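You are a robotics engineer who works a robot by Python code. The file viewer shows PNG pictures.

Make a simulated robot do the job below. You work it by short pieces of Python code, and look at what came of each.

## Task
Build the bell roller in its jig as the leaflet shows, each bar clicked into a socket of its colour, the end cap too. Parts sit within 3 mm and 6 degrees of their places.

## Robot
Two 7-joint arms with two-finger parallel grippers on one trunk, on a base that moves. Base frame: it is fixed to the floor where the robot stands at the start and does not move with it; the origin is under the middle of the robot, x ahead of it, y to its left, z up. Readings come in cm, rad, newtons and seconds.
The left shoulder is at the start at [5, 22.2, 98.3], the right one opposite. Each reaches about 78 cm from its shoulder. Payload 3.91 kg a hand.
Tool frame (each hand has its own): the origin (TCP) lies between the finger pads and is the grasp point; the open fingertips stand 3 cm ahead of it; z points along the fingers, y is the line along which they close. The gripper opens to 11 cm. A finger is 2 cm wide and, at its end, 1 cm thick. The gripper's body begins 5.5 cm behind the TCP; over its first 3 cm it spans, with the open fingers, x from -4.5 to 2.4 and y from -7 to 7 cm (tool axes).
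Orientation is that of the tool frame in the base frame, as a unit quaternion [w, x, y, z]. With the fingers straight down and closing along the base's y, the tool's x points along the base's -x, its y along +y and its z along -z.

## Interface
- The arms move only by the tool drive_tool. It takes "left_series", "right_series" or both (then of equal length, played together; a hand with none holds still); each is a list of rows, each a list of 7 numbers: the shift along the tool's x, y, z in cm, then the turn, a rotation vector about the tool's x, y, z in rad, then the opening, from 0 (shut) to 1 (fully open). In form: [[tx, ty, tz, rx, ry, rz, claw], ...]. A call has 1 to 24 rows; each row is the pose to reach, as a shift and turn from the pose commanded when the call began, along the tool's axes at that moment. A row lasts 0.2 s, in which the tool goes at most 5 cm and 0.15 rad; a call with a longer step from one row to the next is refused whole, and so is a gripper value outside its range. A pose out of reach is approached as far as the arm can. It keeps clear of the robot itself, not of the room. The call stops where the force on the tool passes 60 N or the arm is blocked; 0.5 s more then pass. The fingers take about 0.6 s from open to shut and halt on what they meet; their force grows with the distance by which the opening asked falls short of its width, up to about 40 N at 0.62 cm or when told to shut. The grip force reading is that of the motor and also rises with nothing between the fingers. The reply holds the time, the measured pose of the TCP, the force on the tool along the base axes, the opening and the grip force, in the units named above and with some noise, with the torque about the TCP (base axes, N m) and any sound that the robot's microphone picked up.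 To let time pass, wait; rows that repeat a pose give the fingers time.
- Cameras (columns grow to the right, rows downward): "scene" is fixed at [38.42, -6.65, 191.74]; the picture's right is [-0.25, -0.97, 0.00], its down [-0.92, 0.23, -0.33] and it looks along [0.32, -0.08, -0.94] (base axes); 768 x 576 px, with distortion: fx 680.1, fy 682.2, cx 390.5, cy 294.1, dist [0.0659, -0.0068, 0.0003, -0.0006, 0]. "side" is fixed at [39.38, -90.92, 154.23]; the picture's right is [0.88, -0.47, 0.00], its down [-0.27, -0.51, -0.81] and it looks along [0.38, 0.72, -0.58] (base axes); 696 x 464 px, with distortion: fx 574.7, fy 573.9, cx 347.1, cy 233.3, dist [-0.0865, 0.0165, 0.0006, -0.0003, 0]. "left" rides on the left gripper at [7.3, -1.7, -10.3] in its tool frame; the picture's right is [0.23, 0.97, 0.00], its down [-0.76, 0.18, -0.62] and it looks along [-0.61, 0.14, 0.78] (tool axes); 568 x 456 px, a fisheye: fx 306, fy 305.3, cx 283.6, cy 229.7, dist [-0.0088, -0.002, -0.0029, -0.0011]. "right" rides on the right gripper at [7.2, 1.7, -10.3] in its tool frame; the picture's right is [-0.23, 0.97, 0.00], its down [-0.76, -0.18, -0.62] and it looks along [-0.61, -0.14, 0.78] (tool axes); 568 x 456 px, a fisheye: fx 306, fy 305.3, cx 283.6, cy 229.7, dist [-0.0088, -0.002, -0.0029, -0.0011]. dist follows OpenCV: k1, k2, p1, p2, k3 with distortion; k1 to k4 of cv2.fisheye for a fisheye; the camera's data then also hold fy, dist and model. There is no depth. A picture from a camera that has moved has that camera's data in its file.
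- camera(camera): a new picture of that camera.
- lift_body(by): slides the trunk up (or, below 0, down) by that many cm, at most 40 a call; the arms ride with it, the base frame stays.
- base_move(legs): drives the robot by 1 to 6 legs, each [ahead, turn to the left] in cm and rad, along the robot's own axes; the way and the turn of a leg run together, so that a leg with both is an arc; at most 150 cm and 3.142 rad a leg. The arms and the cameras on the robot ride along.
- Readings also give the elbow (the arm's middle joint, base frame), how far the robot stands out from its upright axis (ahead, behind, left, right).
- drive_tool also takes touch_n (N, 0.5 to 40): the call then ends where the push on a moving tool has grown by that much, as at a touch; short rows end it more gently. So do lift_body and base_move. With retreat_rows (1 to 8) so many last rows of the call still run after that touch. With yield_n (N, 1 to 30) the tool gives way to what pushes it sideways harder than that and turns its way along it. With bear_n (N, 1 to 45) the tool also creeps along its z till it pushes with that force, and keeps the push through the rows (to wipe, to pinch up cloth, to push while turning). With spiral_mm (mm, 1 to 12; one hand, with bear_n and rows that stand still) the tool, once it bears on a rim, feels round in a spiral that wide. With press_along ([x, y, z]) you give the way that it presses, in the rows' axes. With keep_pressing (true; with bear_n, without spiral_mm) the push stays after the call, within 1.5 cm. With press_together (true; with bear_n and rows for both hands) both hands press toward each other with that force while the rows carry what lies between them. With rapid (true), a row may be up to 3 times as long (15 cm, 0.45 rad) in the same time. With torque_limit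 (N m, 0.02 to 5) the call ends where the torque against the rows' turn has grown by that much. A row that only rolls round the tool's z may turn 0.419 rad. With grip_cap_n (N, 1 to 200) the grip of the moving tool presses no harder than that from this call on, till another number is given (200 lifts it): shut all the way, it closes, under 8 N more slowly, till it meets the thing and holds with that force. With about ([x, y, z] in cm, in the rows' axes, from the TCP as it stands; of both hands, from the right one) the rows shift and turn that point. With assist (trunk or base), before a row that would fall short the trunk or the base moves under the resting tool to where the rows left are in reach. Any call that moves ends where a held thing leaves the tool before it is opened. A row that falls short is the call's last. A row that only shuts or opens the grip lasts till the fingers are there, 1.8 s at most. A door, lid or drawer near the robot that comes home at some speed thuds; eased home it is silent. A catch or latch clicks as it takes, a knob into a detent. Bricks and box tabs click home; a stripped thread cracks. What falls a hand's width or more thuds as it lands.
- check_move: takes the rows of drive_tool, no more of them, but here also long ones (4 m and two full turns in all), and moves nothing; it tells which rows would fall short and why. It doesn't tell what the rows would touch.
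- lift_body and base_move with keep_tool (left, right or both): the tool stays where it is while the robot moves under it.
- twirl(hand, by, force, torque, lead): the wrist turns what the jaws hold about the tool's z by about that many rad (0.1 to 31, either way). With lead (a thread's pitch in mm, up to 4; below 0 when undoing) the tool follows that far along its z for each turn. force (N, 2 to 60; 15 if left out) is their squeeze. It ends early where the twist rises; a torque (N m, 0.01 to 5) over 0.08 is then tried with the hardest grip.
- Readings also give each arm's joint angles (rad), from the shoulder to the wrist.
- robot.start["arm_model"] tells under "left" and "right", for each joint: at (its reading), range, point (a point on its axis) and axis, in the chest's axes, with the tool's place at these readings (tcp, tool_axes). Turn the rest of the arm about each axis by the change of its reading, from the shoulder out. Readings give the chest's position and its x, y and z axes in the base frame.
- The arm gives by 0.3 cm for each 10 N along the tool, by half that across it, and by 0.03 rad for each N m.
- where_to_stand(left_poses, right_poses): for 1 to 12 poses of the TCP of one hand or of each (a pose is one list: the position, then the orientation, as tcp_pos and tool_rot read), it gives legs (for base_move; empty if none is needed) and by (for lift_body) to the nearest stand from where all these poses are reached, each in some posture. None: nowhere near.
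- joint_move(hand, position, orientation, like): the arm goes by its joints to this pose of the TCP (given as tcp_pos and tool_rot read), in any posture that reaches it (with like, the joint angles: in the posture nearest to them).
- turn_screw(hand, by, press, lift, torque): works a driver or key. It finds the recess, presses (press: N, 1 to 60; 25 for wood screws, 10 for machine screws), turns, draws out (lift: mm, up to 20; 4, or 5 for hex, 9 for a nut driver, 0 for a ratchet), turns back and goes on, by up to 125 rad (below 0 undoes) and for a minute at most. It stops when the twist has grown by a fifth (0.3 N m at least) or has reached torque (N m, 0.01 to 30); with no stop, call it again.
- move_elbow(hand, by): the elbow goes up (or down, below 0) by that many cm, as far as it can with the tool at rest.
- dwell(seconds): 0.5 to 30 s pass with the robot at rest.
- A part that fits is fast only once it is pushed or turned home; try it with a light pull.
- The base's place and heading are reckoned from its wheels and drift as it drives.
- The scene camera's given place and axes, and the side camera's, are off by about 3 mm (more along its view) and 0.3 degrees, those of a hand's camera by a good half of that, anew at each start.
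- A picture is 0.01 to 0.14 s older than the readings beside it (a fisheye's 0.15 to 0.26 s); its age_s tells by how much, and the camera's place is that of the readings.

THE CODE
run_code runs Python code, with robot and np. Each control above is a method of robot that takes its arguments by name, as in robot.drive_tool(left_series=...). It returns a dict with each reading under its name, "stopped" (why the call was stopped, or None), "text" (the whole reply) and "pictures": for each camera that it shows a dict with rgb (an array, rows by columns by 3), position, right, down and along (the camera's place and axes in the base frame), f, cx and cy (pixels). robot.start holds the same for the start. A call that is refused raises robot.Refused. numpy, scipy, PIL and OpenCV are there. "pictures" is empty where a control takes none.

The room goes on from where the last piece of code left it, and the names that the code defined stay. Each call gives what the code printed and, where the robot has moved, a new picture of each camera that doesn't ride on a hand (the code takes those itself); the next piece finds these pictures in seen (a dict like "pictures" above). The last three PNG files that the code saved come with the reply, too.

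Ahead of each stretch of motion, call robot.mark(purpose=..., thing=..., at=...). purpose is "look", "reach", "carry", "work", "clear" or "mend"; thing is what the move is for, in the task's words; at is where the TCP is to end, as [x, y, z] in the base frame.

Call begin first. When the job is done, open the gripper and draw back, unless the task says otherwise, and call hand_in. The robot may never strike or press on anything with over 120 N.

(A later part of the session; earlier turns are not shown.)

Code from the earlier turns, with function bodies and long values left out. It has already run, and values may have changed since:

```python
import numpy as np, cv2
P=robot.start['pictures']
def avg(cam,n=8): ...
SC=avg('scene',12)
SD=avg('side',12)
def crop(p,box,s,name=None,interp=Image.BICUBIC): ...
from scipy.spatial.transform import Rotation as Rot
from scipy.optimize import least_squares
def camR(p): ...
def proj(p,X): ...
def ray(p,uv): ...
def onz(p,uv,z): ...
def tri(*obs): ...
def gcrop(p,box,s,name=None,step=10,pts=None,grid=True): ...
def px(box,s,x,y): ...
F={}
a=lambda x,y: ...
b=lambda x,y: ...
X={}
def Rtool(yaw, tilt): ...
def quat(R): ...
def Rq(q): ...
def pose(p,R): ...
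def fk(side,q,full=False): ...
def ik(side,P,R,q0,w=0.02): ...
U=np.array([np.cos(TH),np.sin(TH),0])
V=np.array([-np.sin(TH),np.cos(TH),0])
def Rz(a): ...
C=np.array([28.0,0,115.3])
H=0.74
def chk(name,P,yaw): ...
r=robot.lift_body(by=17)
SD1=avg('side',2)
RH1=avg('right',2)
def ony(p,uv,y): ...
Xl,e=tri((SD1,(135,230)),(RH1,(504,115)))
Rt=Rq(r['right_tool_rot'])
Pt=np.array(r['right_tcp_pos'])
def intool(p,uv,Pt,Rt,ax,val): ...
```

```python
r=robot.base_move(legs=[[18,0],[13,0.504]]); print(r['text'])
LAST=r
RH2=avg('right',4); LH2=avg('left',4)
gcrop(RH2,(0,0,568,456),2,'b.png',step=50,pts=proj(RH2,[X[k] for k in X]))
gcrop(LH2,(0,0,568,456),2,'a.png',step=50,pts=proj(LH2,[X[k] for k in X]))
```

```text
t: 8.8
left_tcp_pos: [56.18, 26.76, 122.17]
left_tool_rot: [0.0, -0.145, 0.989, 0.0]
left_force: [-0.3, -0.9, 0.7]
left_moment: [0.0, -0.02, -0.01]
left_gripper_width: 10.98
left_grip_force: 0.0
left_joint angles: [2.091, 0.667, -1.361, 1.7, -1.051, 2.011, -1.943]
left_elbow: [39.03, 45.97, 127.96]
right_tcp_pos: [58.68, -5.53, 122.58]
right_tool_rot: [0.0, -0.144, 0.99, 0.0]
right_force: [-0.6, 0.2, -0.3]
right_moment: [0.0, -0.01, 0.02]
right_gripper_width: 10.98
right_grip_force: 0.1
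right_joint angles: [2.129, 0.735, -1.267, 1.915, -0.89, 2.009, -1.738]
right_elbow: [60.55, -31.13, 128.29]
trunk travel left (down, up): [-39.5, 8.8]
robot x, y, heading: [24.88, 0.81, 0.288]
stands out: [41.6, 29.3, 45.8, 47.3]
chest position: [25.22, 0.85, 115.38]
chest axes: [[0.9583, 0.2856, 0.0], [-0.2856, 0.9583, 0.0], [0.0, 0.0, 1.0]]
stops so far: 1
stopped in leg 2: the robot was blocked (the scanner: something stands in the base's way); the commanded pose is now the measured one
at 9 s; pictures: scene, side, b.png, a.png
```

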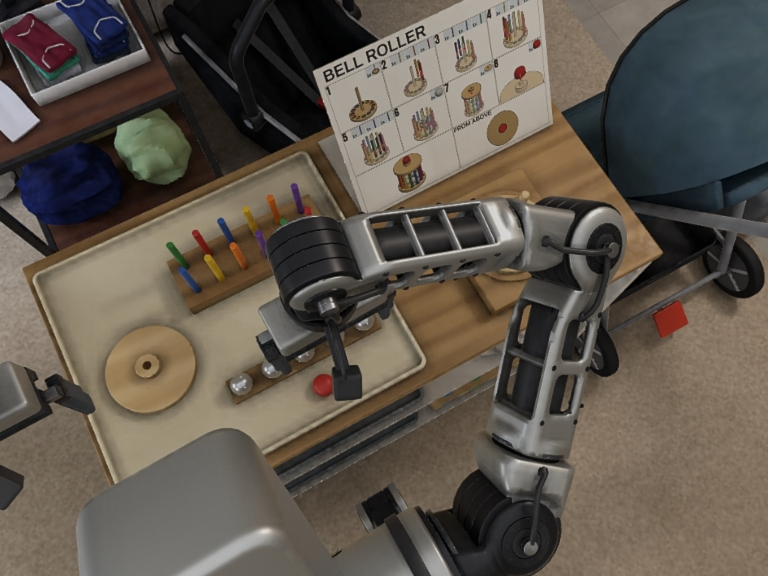

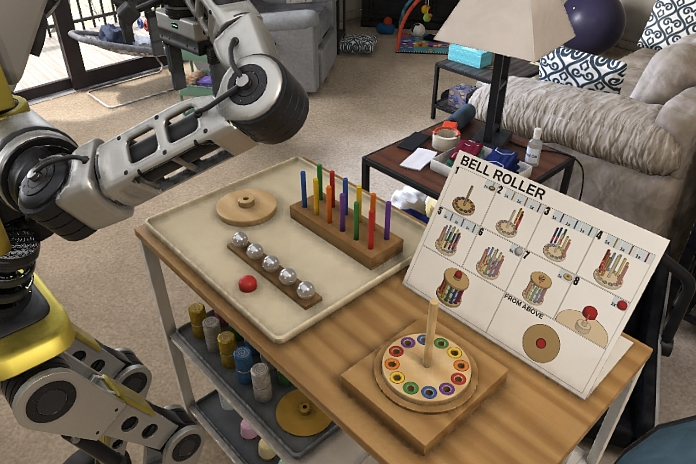

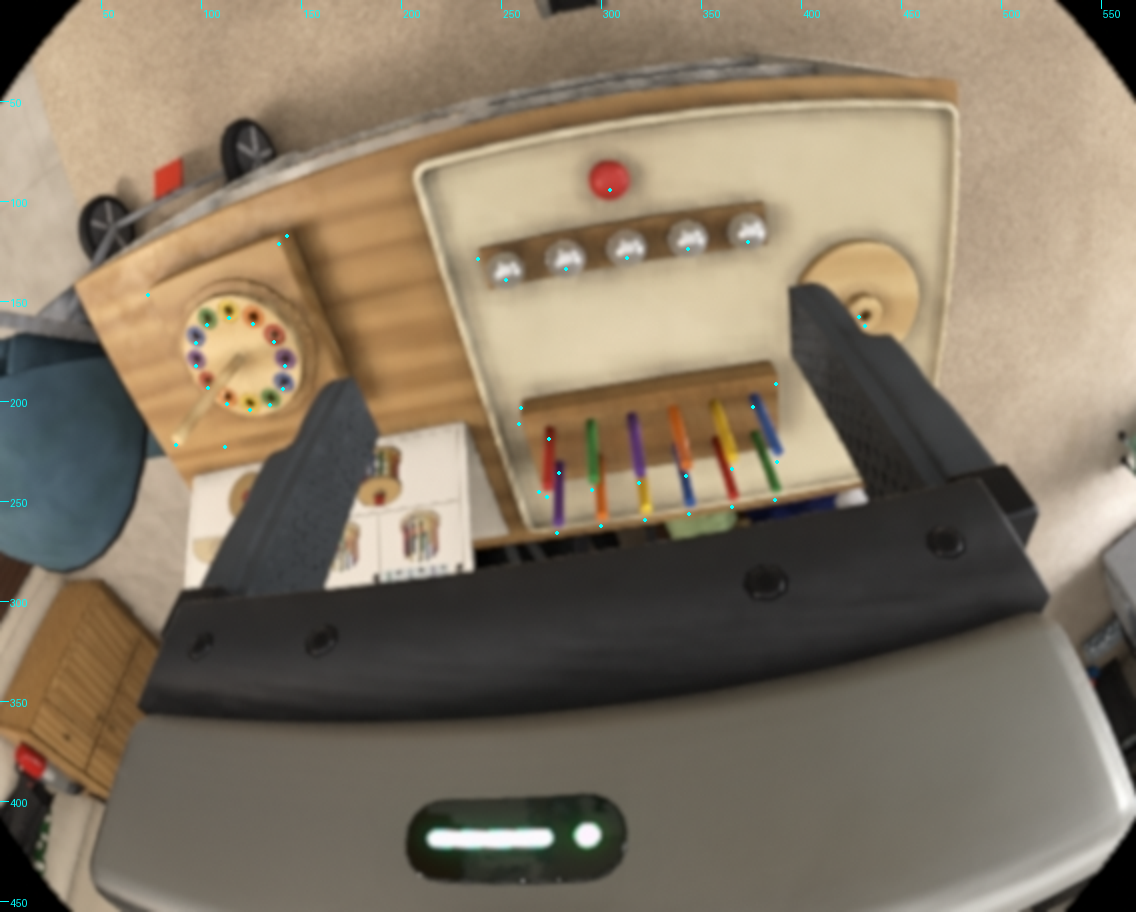

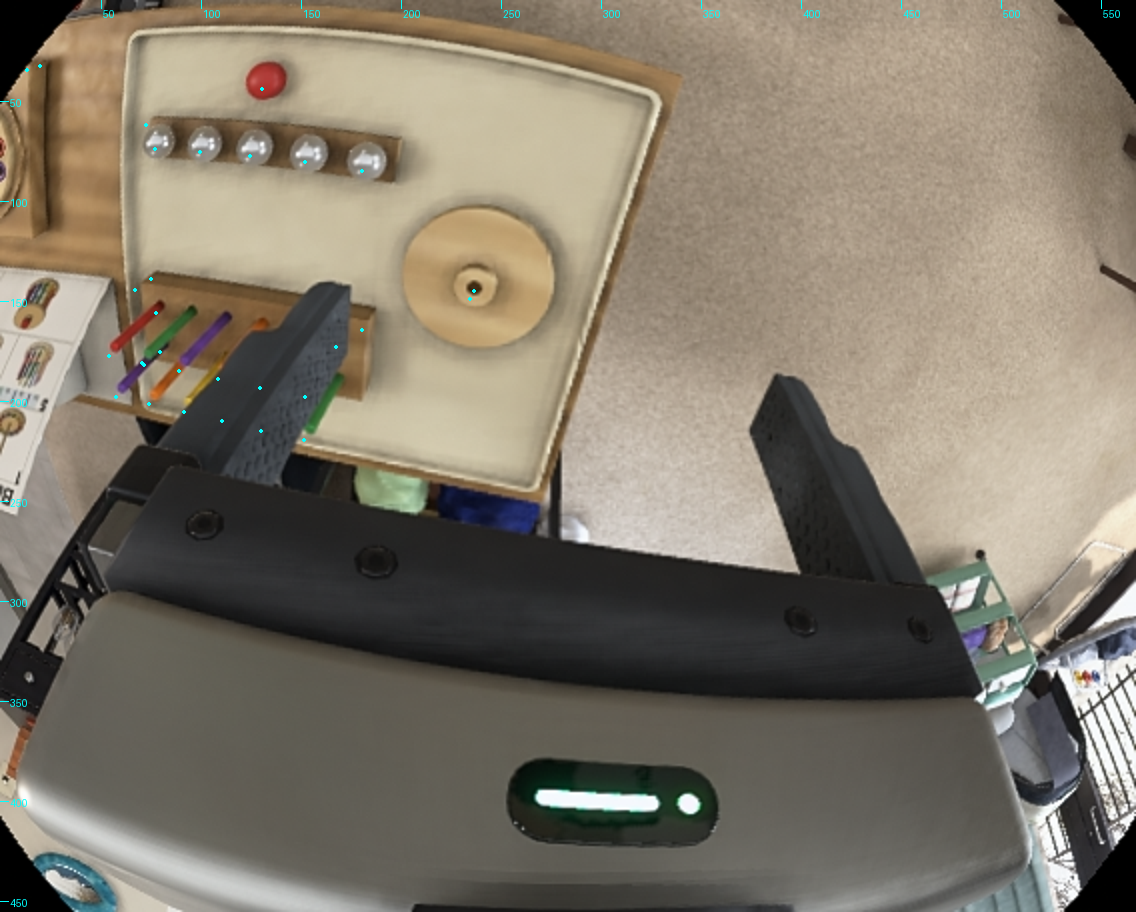

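```python
r=robot.base_move(legs=[[0,0.44]]); print(r['text'])
LAST=r
RH3=avg('right',4); LH3=avg('left',4)
gcrop(RH3,(0,0,568,456),2,'b.png',step=50,pts=proj(RH3,[X[k] for k in X]))
```

```text
t: 10.7
left_tcp_pos: [42.13, 37.57, 122.12]
left_tool_rot: [0.001, -0.36, 0.933, 0.001]
left_force: [0.0, 0.8, 0.2]
left_moment: [0.0, 0.0, 0.01]
left_gripper_width: 10.98
left_grip_force: 0.1
left_joint angles: [2.091, 0.667, -1.36, 1.7, -1.051, 2.011, -1.943]
left_elbow: [18.49, 47.69, 128.08]
right_tcp_pos: [58.27, 9.63, 122.58]
right_tool_rot: [0.001, -0.359, 0.933, 0.0]
right_force: [0.3, 0.0, -0.7]
right_moment: [-0.02, 0.01, 0.0]
right_gripper_width: 10.98
right_grip_force: 0.1
right_joint angles: [2.129, 0.733, -1.267, 1.913, -0.89, 2.011, -1.738]
right_elbow: [70.49, -12.92, 127.86]
trunk travel left (down, up): [-39.5, 8.8]
robot x, y, heading: [25.29, 0.99, 0.735]
stands out: [41.6, 29.3, 45.8, 47.3]
chest position: [25.22, 0.86, 115.38]
chest axes: [[0.7421, 0.6703, 0.0], [-0.6703, 0.7421, -0.0001], [0.0, 0.0, 1.0]]
stops so far: 1
at 11 s; pictures: scene, side, b.png
```

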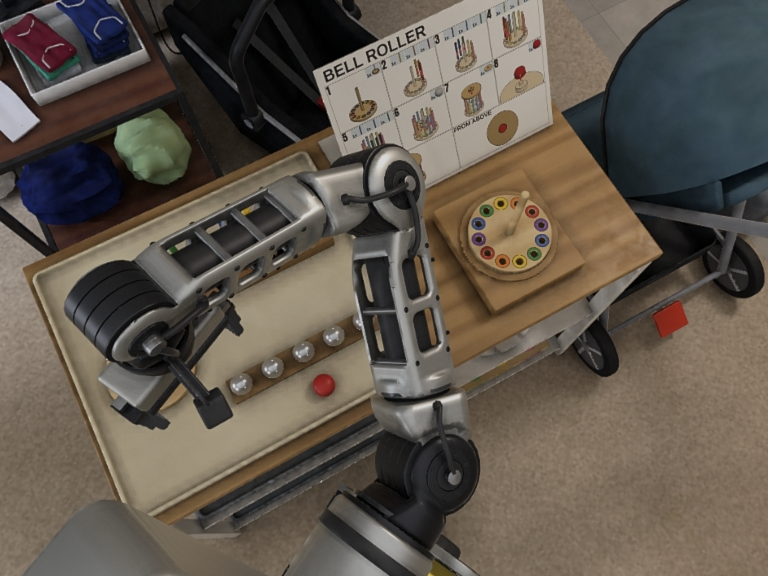

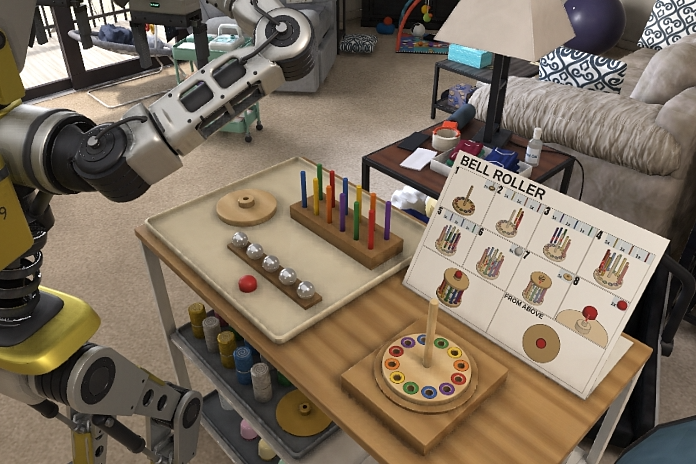

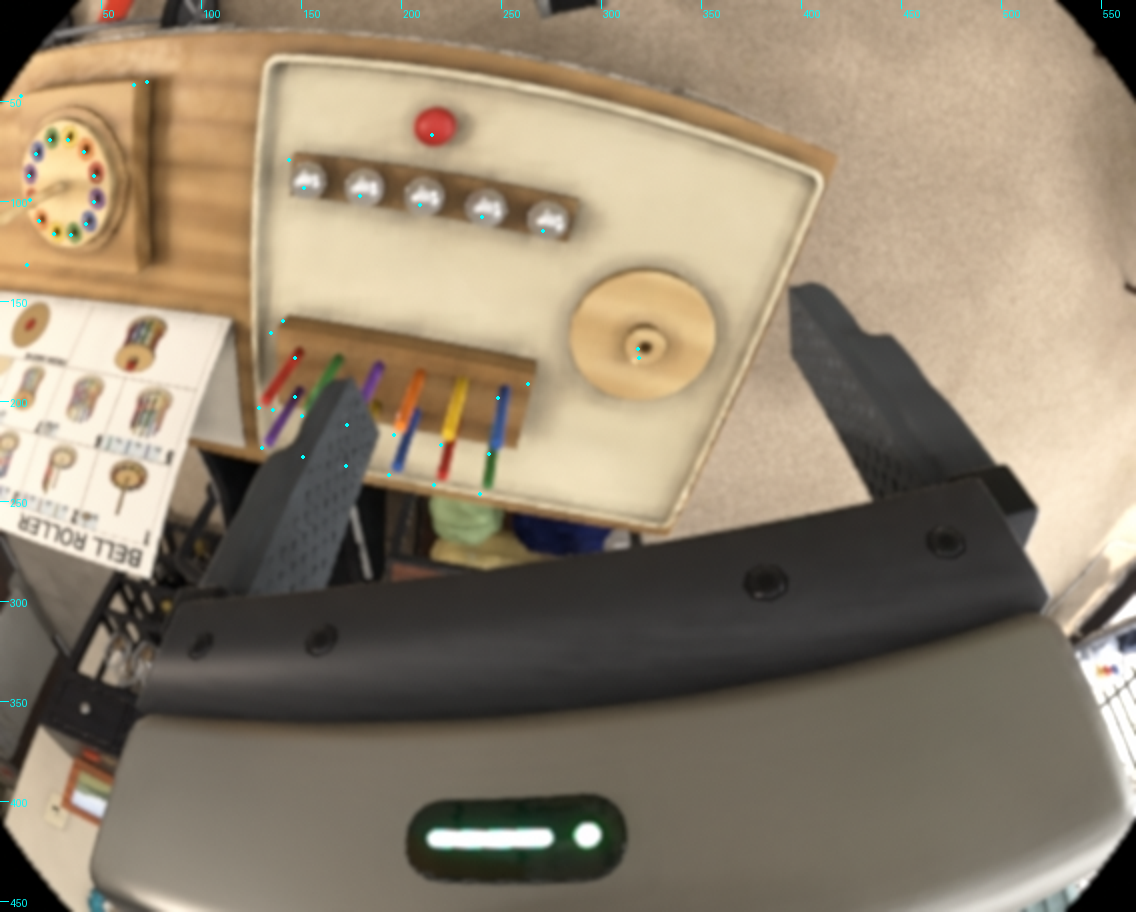

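```python
def snap(cam='right',n=5):
    L=[];ps=[];Rs=[];tp=[];tq=[];ws=[];fs=[]
    hand=cam if cam in('left','right') else 'right'
    for i in range(n):
        r=robot.camera(camera=cam); p=r['pictures'][cam]; L.append(p['rgb'].astype(float)); ps.append(p['position']); Rs.append(camR(p))
        if hand+'_tcp_pos' in r: tp.append(r[hand+'_tcp_pos']); tq.append(Rq(r[hand+'_tool_rot']))
    p=dict(p); p['rgb']=np.mean(L,0); p['position']=np.mean(ps,0)
    u,s,vt=np.linalg.svd(np.mean(Rs,0)); R=u@vt; p['right'],p['down'],p['along']=R
    p['psd']=np.std(ps,0)
    if tp:
        p['tcp']=np.mean(tp,0); u,s,vt=np.linalg.svd(np.mean(tq,0)); p['R']=u@vt; p['tsd']=np.std(tp,0)
    return p
r=robot.camera(camera='right'); print(r.keys()); print(r['text'])
RH3=snap('right',8); LH3=snap('left',8)
print({k:v for k,v in RH3.items() if k!='rgb'}); print(LAST['right_tcp_pos'],LAST['right_tool_rot'])
gcrop(RH3,(0,30,370,260),4,'a.png',step=20); gcrop(LH3,(0,0,568,456),2,'b.png',step=50,pts=proj(LH3,[X[k] for k in X]))
```

```text
dict_keys(['stopped', 'text', 'taken', 'pictures'])
taken
{'position': array([ 51.63,   5.82, 133.02]), 'right': array([-0.49,  0.87,  0.  ]), 'down': array([0.68, 0.38, 0.62]), 'along': array([ 0.54,  0.3 , -0.78]), 'f': 306.0, 'cx': 283.6, 'cy': 229.7, 'fy': 305.3, 'dist': array([-0.01, -0.  , -0.  , -0.  ]), 'model': 'fisheye', 'age_s': 0.199, 'psd': array([0., 0., 0.])}
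[58.27, 9.63, 122.58] [0.001, -0.359, 0.933, 0.0]
at 11 s; pictures: a.png, b.png
```

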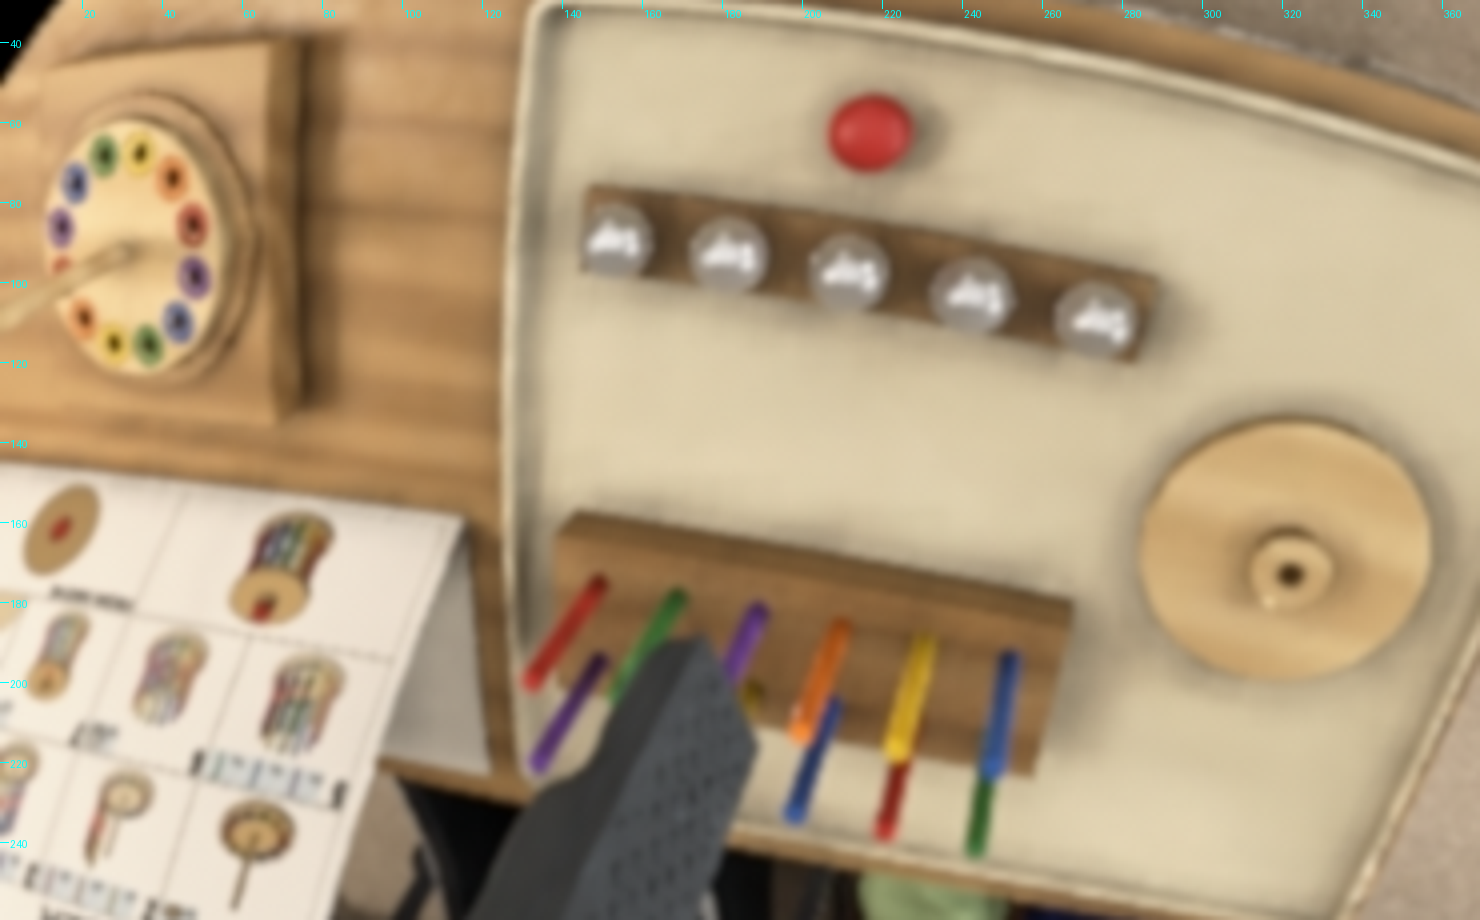

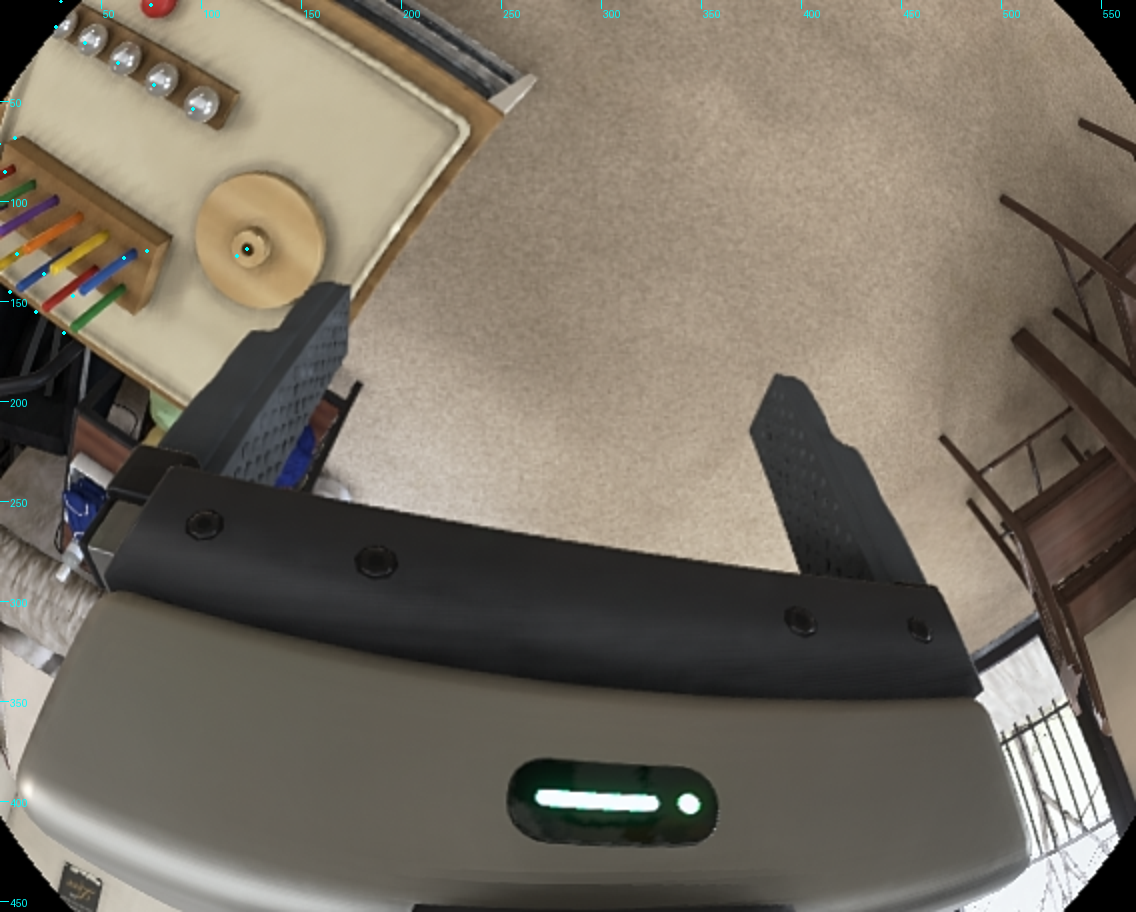

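```python
a=lambda x,y:px((0,30),4,x,y)
O3={'Yn':a(140,152),'Gr':a(105,155),'Br':a(76,183),'Pr':a(61,227),'Of':a(85,317),'Yf':a(114,343),'Gl':a(149,344),'Bl':a(179,321),'Pl':a(195,277),'Rl':a(194,224),'On':a(173,177),
'bell4':a(615,242),'bell3':a(729,255),'bell2':a(848,273),'bell1':a(972,296),'bell0':a(1097,321),'hub':a(1290,575),'fG':a(976,848),'fR':a(885,829),'fB':a(795,814),'fP':a(539,765),'nR':a(531,683),'nO':a(801,734),'nY':a(897,751),'nB':a(992,770)}
def T(p,Xs): return (np.atleast_2d(Xs)-[85,-10,0])@Rz(p[3]).T+[85,-10,0]+p[:3]
ks=list(O3)
s=least_squares(lambda p:(proj(RH3,T(p,[X[k] for k in ks]))-np.array([O3[k] for k in ks])).ravel(),np.zeros(4))
print(s.x,s.x[3]); print(dict(zip(ks,s.fun.reshape(-1,2))))
Tp=s.x; W={k:T(Tp,X[k])[0] for k in X}
# mount
for p,pos,q in [(P['right'],robot.start['right_tcp_pos'],robot.start['right_tool_rot']),(RH1,Pt,quat(Rt)),(RH2,[58.68,-5.53,122.58],[0.0,-0.144,0.99,0.0]),(RH3,LAST['right_tcp_pos'],LAST['right_tool_rot'])]:
    R=Rq(q); print(np.round(R.T@(p['position']-pos),3).tolist(),np.round(camR(p)@R,4).tolist())
print(np.round(camR(RH3),5).tolist(),RH3['position'].tolist())
```

```text
[-0.73  0.22 -0.31  0.01] 0.014668774355983811
{'Yn': array([0.4 , 0.28]), 'Gr': array([0.21, 0.03]), 'Br': array([ 0.28, -0.13]), 'Pr': array([0.49, 0.08]), 'Of': array([-0.16,  0.32]), 'Yf': array([0.22, 0.04]), 'Gl': array([0.02, 0.16]), 'Bl': array([-0.11,  0.08]), 'Pl': array([0.17, 0.04]), 'Rl': array([0.02, 0.09]), 'On': array([0.22, 0.28]), 'bell4': array([ 0.08, -0.2 ]), 'bell3': array([ 0.07, -0.07]), 'bell2': array([ 0.3 , -0.16]), 'bell1': array([ 0.19, -0.44]), 'bell0': array([ 0.02, -0.28]), 'hub': array([ 0.51, -0.15]), 'fG': array([-0.21,  0.46]), 'fR': array([-0.41,  0.98]), 'fB': array([-0.54,  0.31]), 'fP': array([-0.78, -0.22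]), 'nR': array([-0.28, -0.45]), 'nO': array([-0.13, -0.3 ]), 'nY': array([-0.17,  0.02]), 'nB': array([ 0.35, -0.16])}
[7.236, 1.764, -10.43] [[-0.228, 0.9736, -0.001], [-0.7621, -0.1791, -0.6222], [-0.6059, -0.1413, 0.7829]]
[7.247, 1.754, -10.57] [[-0.2288, 0.9734, -0.001], [-0.7621, -0.1797, -0.6219], [-0.6056, -0.1416, 0.7831]]
[7.25, 1.685, -10.38] [[-0.226, 0.9742, -0.0006], [-0.7628, -0.1774, -0.6218], [-0.6059, -0.1401, 0.7831]]
[7.462, 1.616, -10.455] [[-0.2251, 0.9743, -0.0005], [-0.7642, -0.1769, -0.6202], [-0.6044, -0.1392, 0.7844]]
[[-0.48607, 0.87392, 0.00022], [0.68453, 0.38057, 0.62176], [0.54329, 0.30237, -0.7832]] [51.63, 5.82, 133.02]
at 11 s; pictures: none, as the robot has not moved
```

```python
def orth(M): u,s,vt=np.linalg.svd(M); return u@vt
MR=orth(np.array([[-0.2270,0.9739,-0.0008],[-0.7628,-0.1783,-0.6215],[-0.6055,-0.1406,0.7834]])); MP=np.array([7.27,1.71,-10.44])
PAIRS=[]; LOG=[]
def tool_from(p):
    R=camR(p).T@MR; R=orth(R); return p['position']-R@MP,R
def now(n=1):
    p=snap('right',n); p['tcp'],p['R']=tool_from(p); return p
def yaw_of(R): return np.degrees(np.arctan2(-R[1,0],-R[0,0]))
def RT(yaw): return Rtool(np.radians(yaw),0)
CLAW=1.0
def rows_from(P0,R0,poses):
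    return [[float(v) for v in np.r_[R0.T@(np.asarray(p)-P0),Rot.from_matrix(R0.T@R).as_rotvec(),c]] for p,R,c in poses]
def smooth_path(pts,rad):
    pts=[np.asarray(p,float) for p in pts]; out=[pts[0]]
    for i in range(1,len(pts)-1):
        a,b,c=pts[i-1:i+2]; la=np.linalg.norm(b-a); lc=np.linalg.norm(c-b); r=rad[i-1] if np.ndim(rad) else rad
        ra=min(r,la*(.5 if i>1 else 1)); rc=min(r,lc*(.5 if i<len(pts)-2 else 1))
        p0=b+(a-b)/max(la,1e-9)*ra; p2=b+(c-b)/max(lc,1e-9)*rc
        for t in np.linspace(0,1,12): out.append((1-t)**2*p0+2*t*(1-t)*b+t*t*p2)
    out.append(pts[-1]); out=np.array(out); s=np.r_[0,np.cumsum(np.linalg.norm(np.diff(out,axis=0),axis=1))]
    return out,s
def prof(n,a=0.25):
    t=np.linspace(0,1,1001); v=np.minimum(1,np.minimum(t,1-t)/a); v=0.15+0.85*v; s=np.cumsum(v); s=(s-s[0])/(s[-1]-s[0])
    return np.interp(np.arange(1,n+1)/n,t,s)
def plan(P0,R0,wps,R1=None,claw=None,rad=3,vmax=4.6,rwin=(0,1),cwin=(0,1),nmin=2):
    R1=R0 if R1 is None else R1; c1=CLAW if claw is None else claw
    out,s=smooth_path([P0]+list(wps),rad); rv=Rot.from_matrix(R1@R0.T).as_rotvec()
    for n in range(nmin,49):
        f=prof(n); ps=np.stack([np.interp(f*s[-1],s,out[:,k]) for k in range(3)],1)
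        g=np.clip((f-rwin[0])/(rwin[1]-rwin[0]),0,1); h=np.clip((f-cwin[0])/(cwin[1]-cwin[0]),0,1)
        if np.linalg.norm(np.diff(np.vstack([P0,ps]),axis=0),axis=1).max()<=vmax and np.diff(np.r_[0,g]).max()*np.linalg.norm(rv)<=0.145: break
    return [(ps[i],Rot.from_rotvec(rv*g[i]).as_matrix()@R0,CLAW+(c1-CLAW)*h[i]) for i in range(n)]
def brief(r):
    t=[l for l in r['text'].split('\n') if not l.startswith(('left_','trunk','robot x','stands','chest','right_tool_rot','right_elbow','stops so'))]
    return ' | '.join(t)
def drive(P0,R0,poses,verbose=True,**kw):
    global CLAW,LAST
    r=robot.drive_tool(right_series=rows_from(P0,R0,poses),**kw); LAST=r; CLAW=poses[-1][2]; LOG.append(r['text'])
    if verbose: print(len(poses),'rows:',brief(r))
    return r
def go(wps,R1=None,claw=None,cur=None,**kw):
    cur=cur or now(); dk={k:kw.pop(k) for k in list(kw) if k in('touch_n','grip_cap_n','verbose','yield_n')}
    poses=plan(cur['tcp'],cur['R'],wps,R1,claw,**kw); assert len(poses)<=24,len(poses)
    r=drive(cur['tcp'],cur['R'],poses,**dk)
    p=now(5); PAIRS.append((np.array(r['right_tcp_pos']),Rq(r['right_tool_rot']),p['position'],camR(p),r['right_gripper_width']))
    print('   at',p['tcp'],'err',p['tcp']-poses[-1][0],'rot err deg',np.degrees(Rot.from_matrix(p['R']@poses[-1][1].T).as_rotvec()))
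    return p
cur=now(); print(cur['tcp'],yaw_of(cur['R']))
YP=-75.0
tgt=W['fY']+[0,0,5.5]
poses=plan(cur['tcp'],cur['R'],[tgt+[0,0,8],tgt],RT(YP),0.26,rad=8,rwin=(0,0.95))
print(len(poses)); print(robot.check_move(right_series=rows_from(cur['tcp'],cur['R'],poses))['text'])
chkp=[(tgt,RT(YP),.26),(W['fY']+[0,0,15],RT(YP),.26),(W['Yf']+[0,0,26],RT(-90),.26),(W['Yf']+[0,0,11],RT(-90),.26),(W['Rr']+[0,0,26],RT(-135),.26),(W['Rr']+[0,0,11],RT(-135),.26),(W['fG']+[0,0,15],RT(YP),.26),(W['fG'],RT(YP),.26)]
print(robot.check_move(right_series=rows_from(cur['tcp'],cur['R'],chkp))['text'])
```

```text
[ 58.17   9.43 122.58] 42.204518628043274
19
every row is in reach
every row is in reach
at 11 s; pictures: scene, side
```

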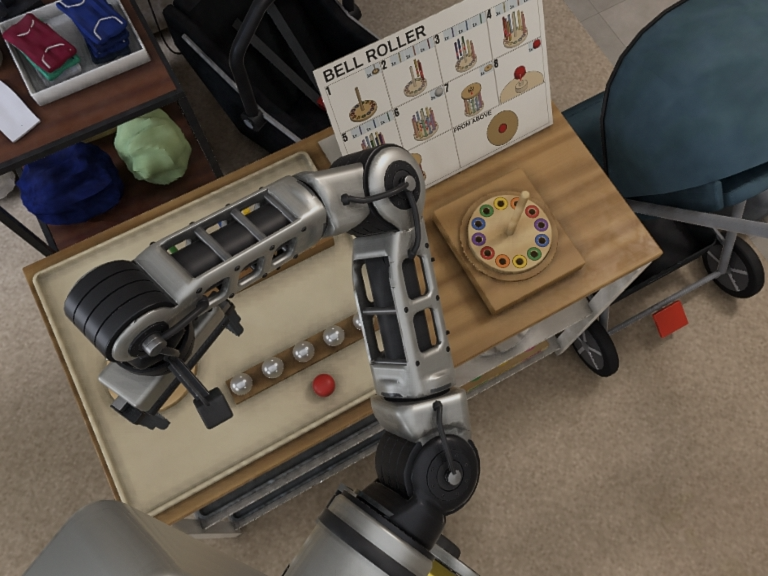

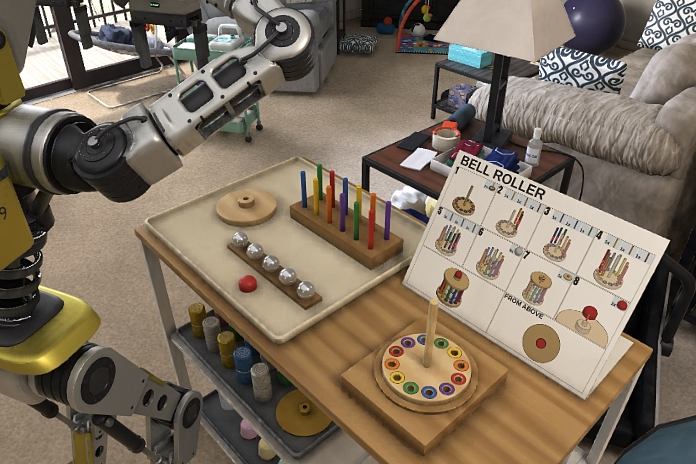

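```python
robot.mark(purpose="reach",thing="yellow bar",at=[float(v) for v in W['fY']])
A1=go([tgt+[0,0,8],tgt],RT(YP),0.26,rad=8,rwin=(0,0.95))
gcrop(A1,(0,0,568,330),2.6,'a.png',step=20,pts=proj(A1,[W[k] for k in W]))
```

```text
19 rows: t: 14.9 | right_tcp_pos: [92.27, 4.53, 94.1] | right_force: [0.4, -0.3, 0.5] | right_moment: [0.04, -0.01, 0.01] | right_gripper_width: 2.88 | right_grip_force: 0.1 | right_joint angles: [1.758, 0.935, -1.977, 1.145, -1.361, 1.389, -0.927] | right joints allow a turn about the tool's z of: [4.014, -2.094]
   at [92.46  4.5  94.09] err [ 0.18 -0.14 -0.13] rot err deg [-0.21  0.08 -0.18]
at 15 s; pictures: scene, side, a.png
```

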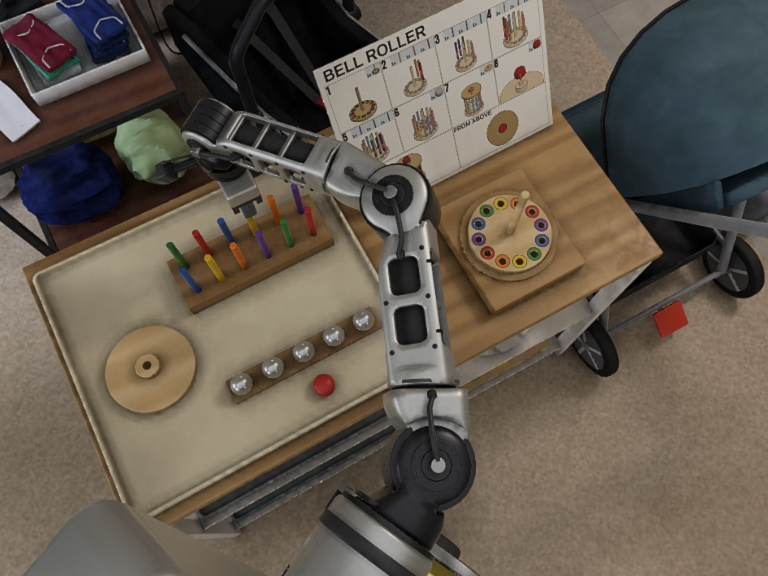

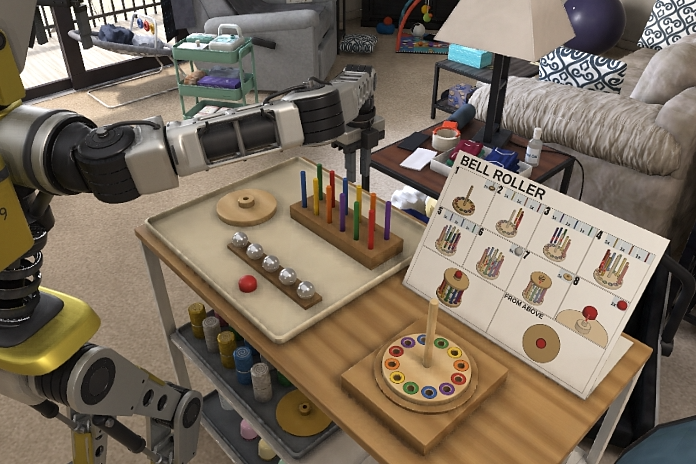

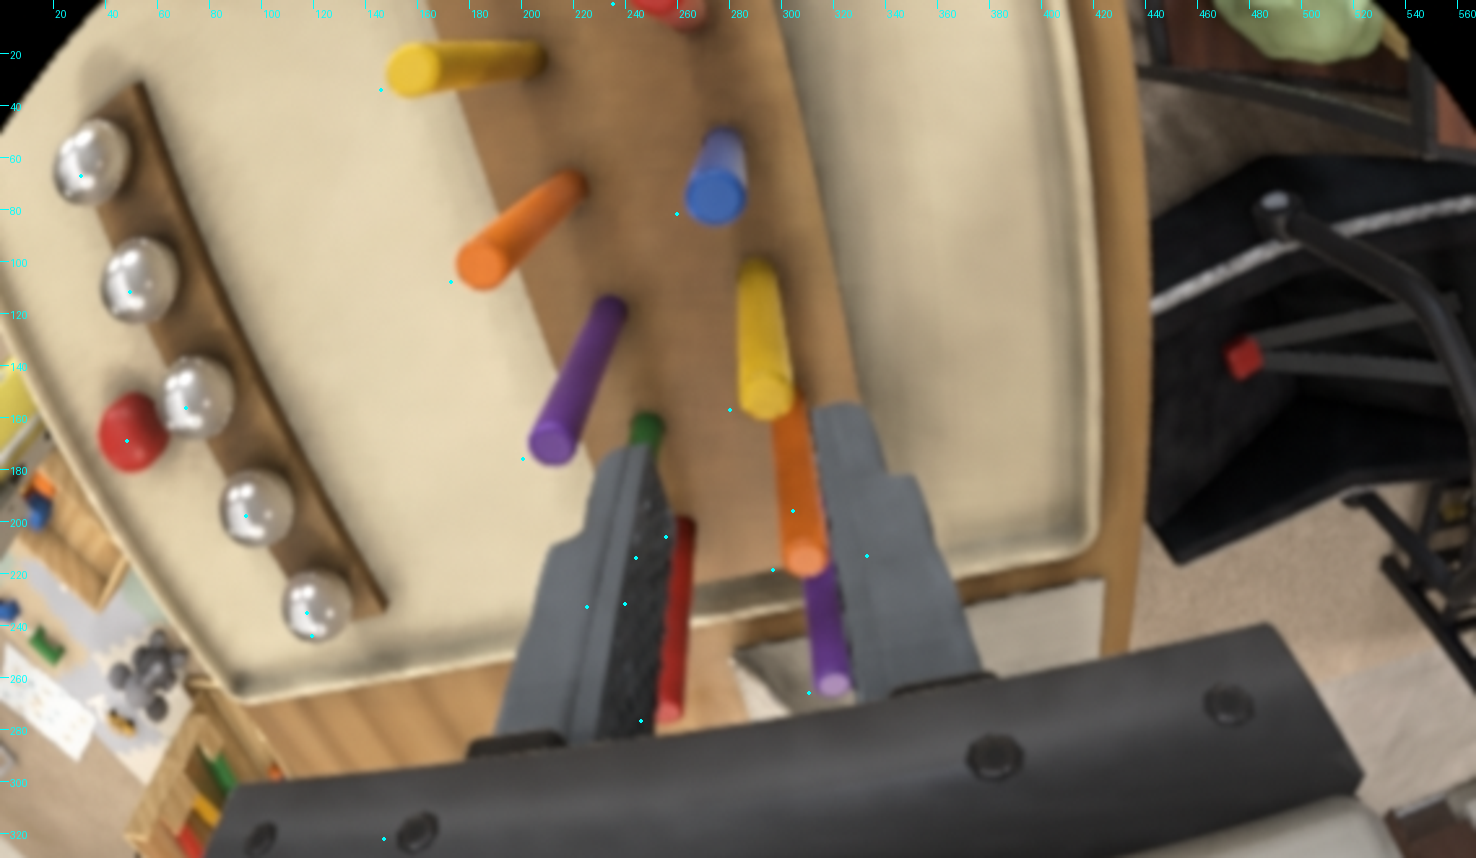

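```python
a=lambda x,y:px((0,0),2.6,x,y)
OA1={'nY':a(413,70),'nO':a(482,265),'nP':a(553,442),'fB':a(716,196),'fY':a(766,396),'fO':a(805,556),'fP':a(833,684),'nR':a(668,712),'bell0':a(93,161),'bell1':a(140,280),'bell2':a(197,397),'bell3':a(257,508),'bell4':a(318,605)}
for k in OA1:
    if k in O3: Y,e=tri((A1,OA1[k]),(RH3,O3[k])); print(k,Y,Y-W[k],e)
for k in OA1: print(k,onz(A1,OA1[k],W[k][2])-W[k], onz(A1,OA1[k],W[k][2]+.5)-W[k])
# fingers
def toolpts(p,pts): return proj(p,p['tcp']+np.asarray(pts,float)@p['R'].T)
def fing(w):
    L=[]
    for s in (-1,1):
        for x in (-1,1):
            L+= [[x,s*w/2,3],[x,s*(w/2+1),3],[x,s*w/2,0],[x,s*(w/2+1),0],[x,s*w/2,-3]]
    return L
gcrop(A1,(170,130,400,300),6,'a.png',step=10,pts=toolpts(A1,fing(2.88)))
RH3['tcp'],RH3['R']=tool_from(RH3)
gcrop(RH3,(90,120,530,320),3.4,'b.png',step=20,pts=toolpts(RH3,fing(10.98)))
```

```text
nY [85.66 12.24 87.99] [ 0.48  0.23 -0.66] [array([0.33, 1.83]), array([0.55, 0.21])]
nO [86.89  7.79 88.03] [ 0.52  0.12 -0.63] [array([0.25, 0.82]), array([0.27, 0.03])]
fB [91.89  9.13 87.72] [ 0.74  0.18 -0.99] [array([0.18, 0.74]), array([0.21, 0.02])]
fP [95.41 -4.06 88.11] [ 0.69 -0.04 -0.58] [array([-0.89, -1.42]), array([-0.51,  0.35])]
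nR [90.61 -5.48 88.07] [ 0.71 -0.15 -0.64] [array([-0.54, -0.94]), array([-0.38,  0.22])]
bell0 [66.29 12.11 77.6 ] [ 0.22  0.29 -0.69] [array([0.4, 1.5]), array([0.93, 0.41])]
bell1 [67.84  6.41 77.63] [ 0.24  0.16 -0.61] [array([0.4 , 1.22]), array([0.78, 0.21])]
bell2 [69.38  0.68 77.53] [ 0.24  0.02 -0.72] [array([0.4 , 1.09]), array([0.72, 0.08])]
bell3 [70.92 -5.   77.56] [ 0.23 -0.08 -0.69] [array([0.22, 0.54]), array([ 0.37, -0.01])]
bell4 [ 72.52 -10.65  77.53] [ 0.28 -0.15 -0.72] [array([0.22, 0.49]), array([ 0.35, -0.06])]
nY [0.73 0.32 0.  ] [0.93 0.31 0.5 ]
nO [0.72 0.33 0.  ] [0.88 0.45 0.5 ]
nP [0.75 0.44 0.  ] [0.88 0.7  0.5 ]
fB [0.75 0.39 0.  ] [0.76 0.47 0.5 ]
fY [0.78 0.35 0.  ] [0.75 0.58 0.5 ]
fO [0.75 0.45 0.  ] [0.69 0.8  0.5 ]
fP [0.66 0.38 0.  ] [0.56 0.88 0.5 ]
nR [0.81 0.43 0.  ] [0.86 0.96 0.5 ]
bell0 [0.85 0.46 0.  ] [1.34 0.46 0.5 ]
bell1 [0.77 0.43 0.  ] [1.23 0.53 0.5 ]
bell2 [0.84 0.46 0.  ] [1.26 0.67 0.5 ]
bell3 [0.77 0.43 0.  ] [1.17 0.75 0.5 ]
bell4 [0.79 0.53 0.  ] [1.16 0.95 0.5 ]
at 15 s; pictures: a.png, b.png
```

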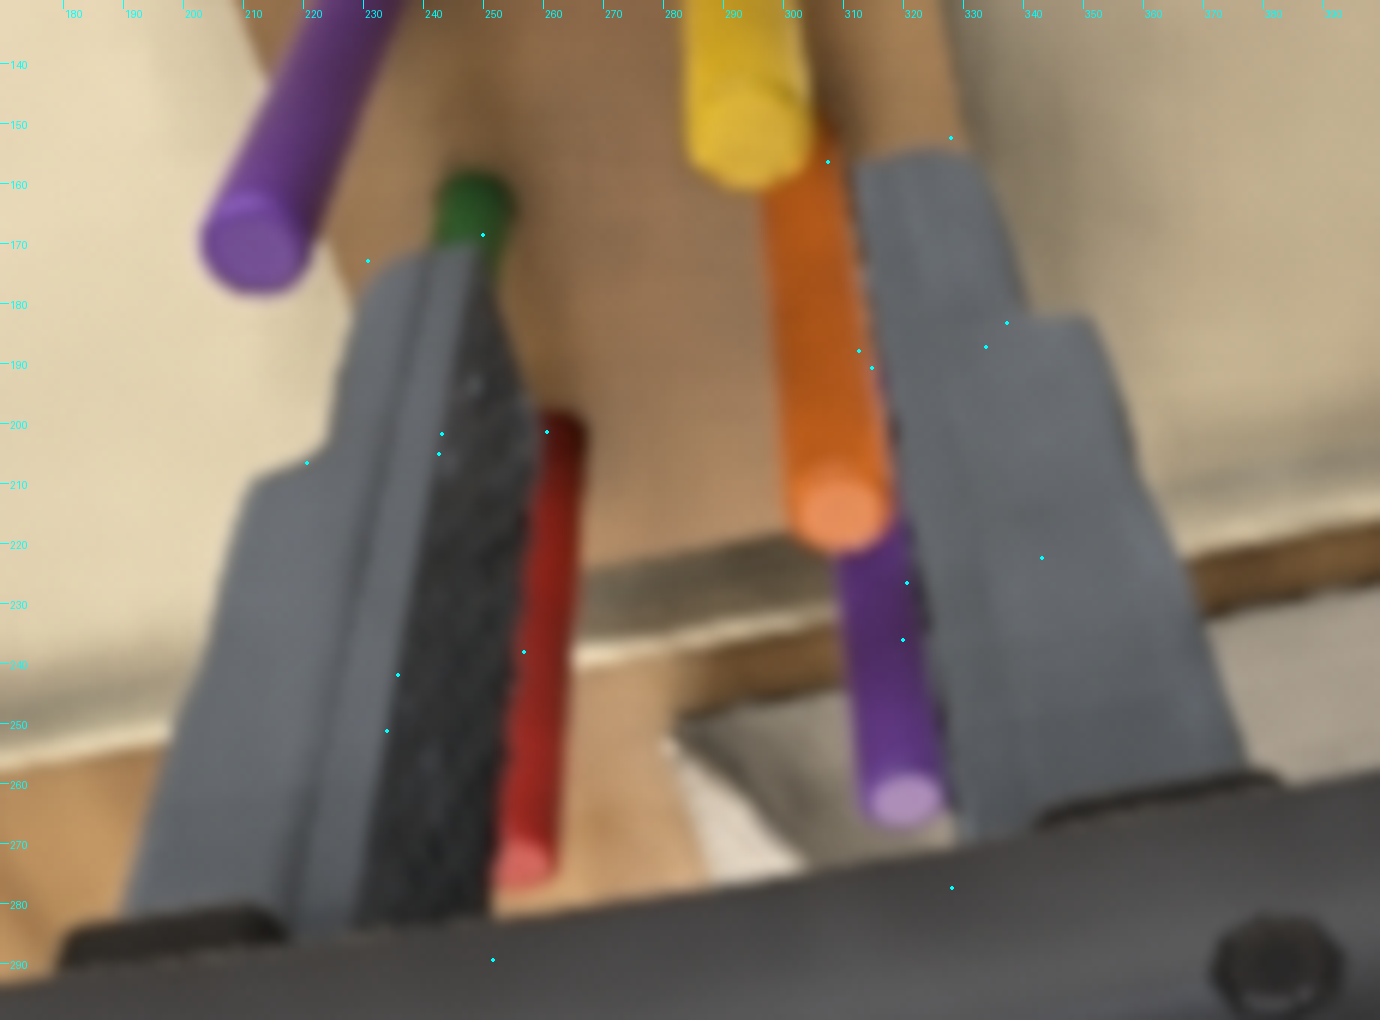

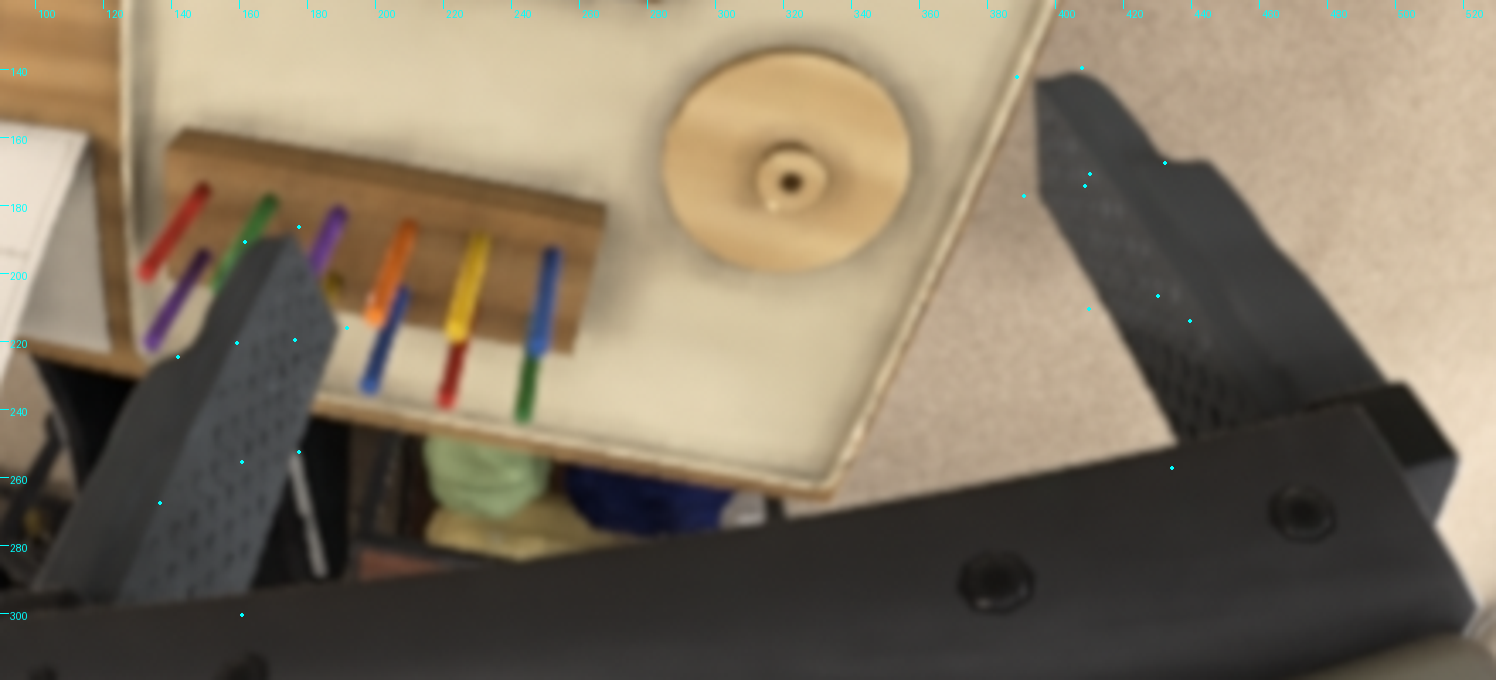

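```python
print(LAST['text'])
VIEWS=[(RH3,O3),(A1,OA1)]
def corr(p,m):
    # m: shift (tool axes) and turn (tool axes) of the camera on its mount
    q=dict(p); R=p['R']; q['position']=p['position']+R@m[:3]
    C=camR(p)@(R@Rot.from_rotvec(m[3:6]).as_matrix()@R.T).T; q['right'],q['down'],q['along']=C; return q
def corrw(p,m):
    q=dict(p); q['position']=p['position']+m[:3]; C=camR(p)@Rot.from_rotvec(m[3:6]).as_matrix().T; q['right'],q['down'],q['along']=C; return q
names=[k for k in F if k in O3 or k in OA1 or k in('Rr','axle','nG')]
def BA(VIEWS,pv=0.03,rv=0.03):
    n=len(names); nv=len(VIEWS)
    def un(x): return x[:6],x[6:12],x[12:18],x[18:21],x[21:21+3*n].reshape(n,3),x[21+3*n:].reshape(nv,6)
    def f(x):
        m,c1,c2,od,Y,dv=un(x); d=dict(zip(names,Y)); res=[]
        Y0=T(np.array([od[0],od[1],0,od[2]]),Y)
        res.append((proj(corrw(SC,c1),Y0)-np.array([F[k][0] for k in names])).ravel()/0.2)
        res.append((proj(corrw(SD,c2),Y0)-np.array([F[k][1] for k in names])).ravel()/0.2)
        for (p,O),e in zip(VIEWS,dv):
            res.append((proj(corrw(corr(p,m),e),[d[k] for k in O])-np.array(list(O.values()))).ravel()/0.4)
        res+= [m[:3]/0.15,m[3:]/np.radians(.17),c1[:3]/.3,c1[3:]/np.radians(.3),c2[:3]/.3,c2[3:]/np.radians(.3),dv[:,:3].ravel()/pv,dv[:,3:].ravel()/np.radians(rv)]
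        return np.concatenate(res)
    x0=np.r_[np.zeros(21),np.array([W[k] for k in names]).ravel(),np.zeros(6*nv)]
    s=least_squares(f,x0,x_scale='jac'); m,c1,c2,od,Y,dv=un(s.x)
    print('cost',2*s.cost,len(s.fun)-len(s.x),'mount',m[:3],np.degrees(m[3:]),'sc',c1[:3],np.degrees(c1[3:]),'sd',c2[:3],np.degrees(c2[3:]),'od',od[:2],np.degrees(od[2]))
    print(np.c_[dv[:,:3],np.degrees(dv[:,3:])])
    return m,c1,c2,od,dict(zip(names,Y)),dv
for pv,rv in((0.03,0.03),(0.15,0.15)):
    m,c1,c2,od,Wn,dv=BA(VIEWS,pv,rv); print({k:Wn[k] for k in('fY','Yf','axle','hub')})
```

```text
t: 14.9
left_tcp_pos: [42.13, 37.58, 122.11]
left_tool_rot: [0.0, -0.36, 0.933, 0.001]
left_force: [-0.4, 0.7, 0.0]
left_moment: [0.04, 0.01, 0.0]
left_gripper_width: 10.98
left_grip_force: 0.2
left_joint angles: [2.093, 0.665, -1.36, 1.696, -1.051, 2.014, -1.944]
left_elbow: [18.39, 47.55, 127.79]
right_tcp_pos: [92.27, 4.53, 94.1]
right_tool_rot: [0.001, 0.61, 0.792, -0.001]
right_force: [0.4, -0.3, 0.5]
right_moment: [0.04, -0.01, 0.01]
right_gripper_width: 2.88
right_grip_force: 0.1
right_joint angles: [1.758, 0.935, -1.977, 1.145, -1.361, 1.389, -0.927]
right_elbow: [73.25, -16.34, 117.66]
right joints allow a turn about the tool's z of: [4.014, -2.094]
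trunk travel left (down, up): [-39.5, 8.8]
robot x, y, heading: [25.29, 0.99, 0.735]
stands out: [59.6, 29.3, 45.7, 51.7]
chest position: [25.29, 0.92, 115.12]
chest axes: [[0.7418, 0.6706, 0.0001], [-0.6706, 0.7418, 0.0], [0.0, -0.0001, 1.0]]
stops so far: 1
cost 40.44784437908991 104 mount [-0.07 -0.07 -0.03] [ 0.2  -0.37 -0.02] sc [-0.04  0.   -0.06] [-0.12 -0.09  0.12] sd [ 0.04 -0.   -0.08] [-0.11 -0.13 -0.18] od [ 0.53 -0.45] -0.7478666182963459
[[ 0.    0.    0.01  0.01 -0.01 -0.  ]
 [-0.   -0.   -0.   -0.    0.    0.  ]]
{'fY': array([92.97,  4.76, 88.7 ]), 'Yf': array([ 87.86, -39.44,  80.45]), 'axle': array([ 81.96, -39.5 ,  94.81]), 'hub': array([73.28, 26.53, 79.14])}
cost 37.514837037938904 104 mount [-0.03 -0.04 -0.02] [ 0.14 -0.25 -0.01] sc [-0.04  0.02  0.01] [-0.07 -0.07  0.12] sd [ 0.04 -0.02 -0.09] [-0.07 -0.08 -0.19] od [ 0.56 -0.38] -0.7278189411063886
[[ 0.02  0.01  0.06  0.1  -0.09 -0.01]
 [-0.02 -0.01 -0.03 -0.09  0.1   0.01]]
{'fY': array([92.95,  4.8 , 88.64]), 'Yf': array([ 87.81, -39.43,  80.36]), 'axle': array([ 81.92, -39.5 ,  94.74]), 'hub': array([73.24, 26.61, 79.1 ])}
at 15 s; pictures: none, as the robot has not moved
```

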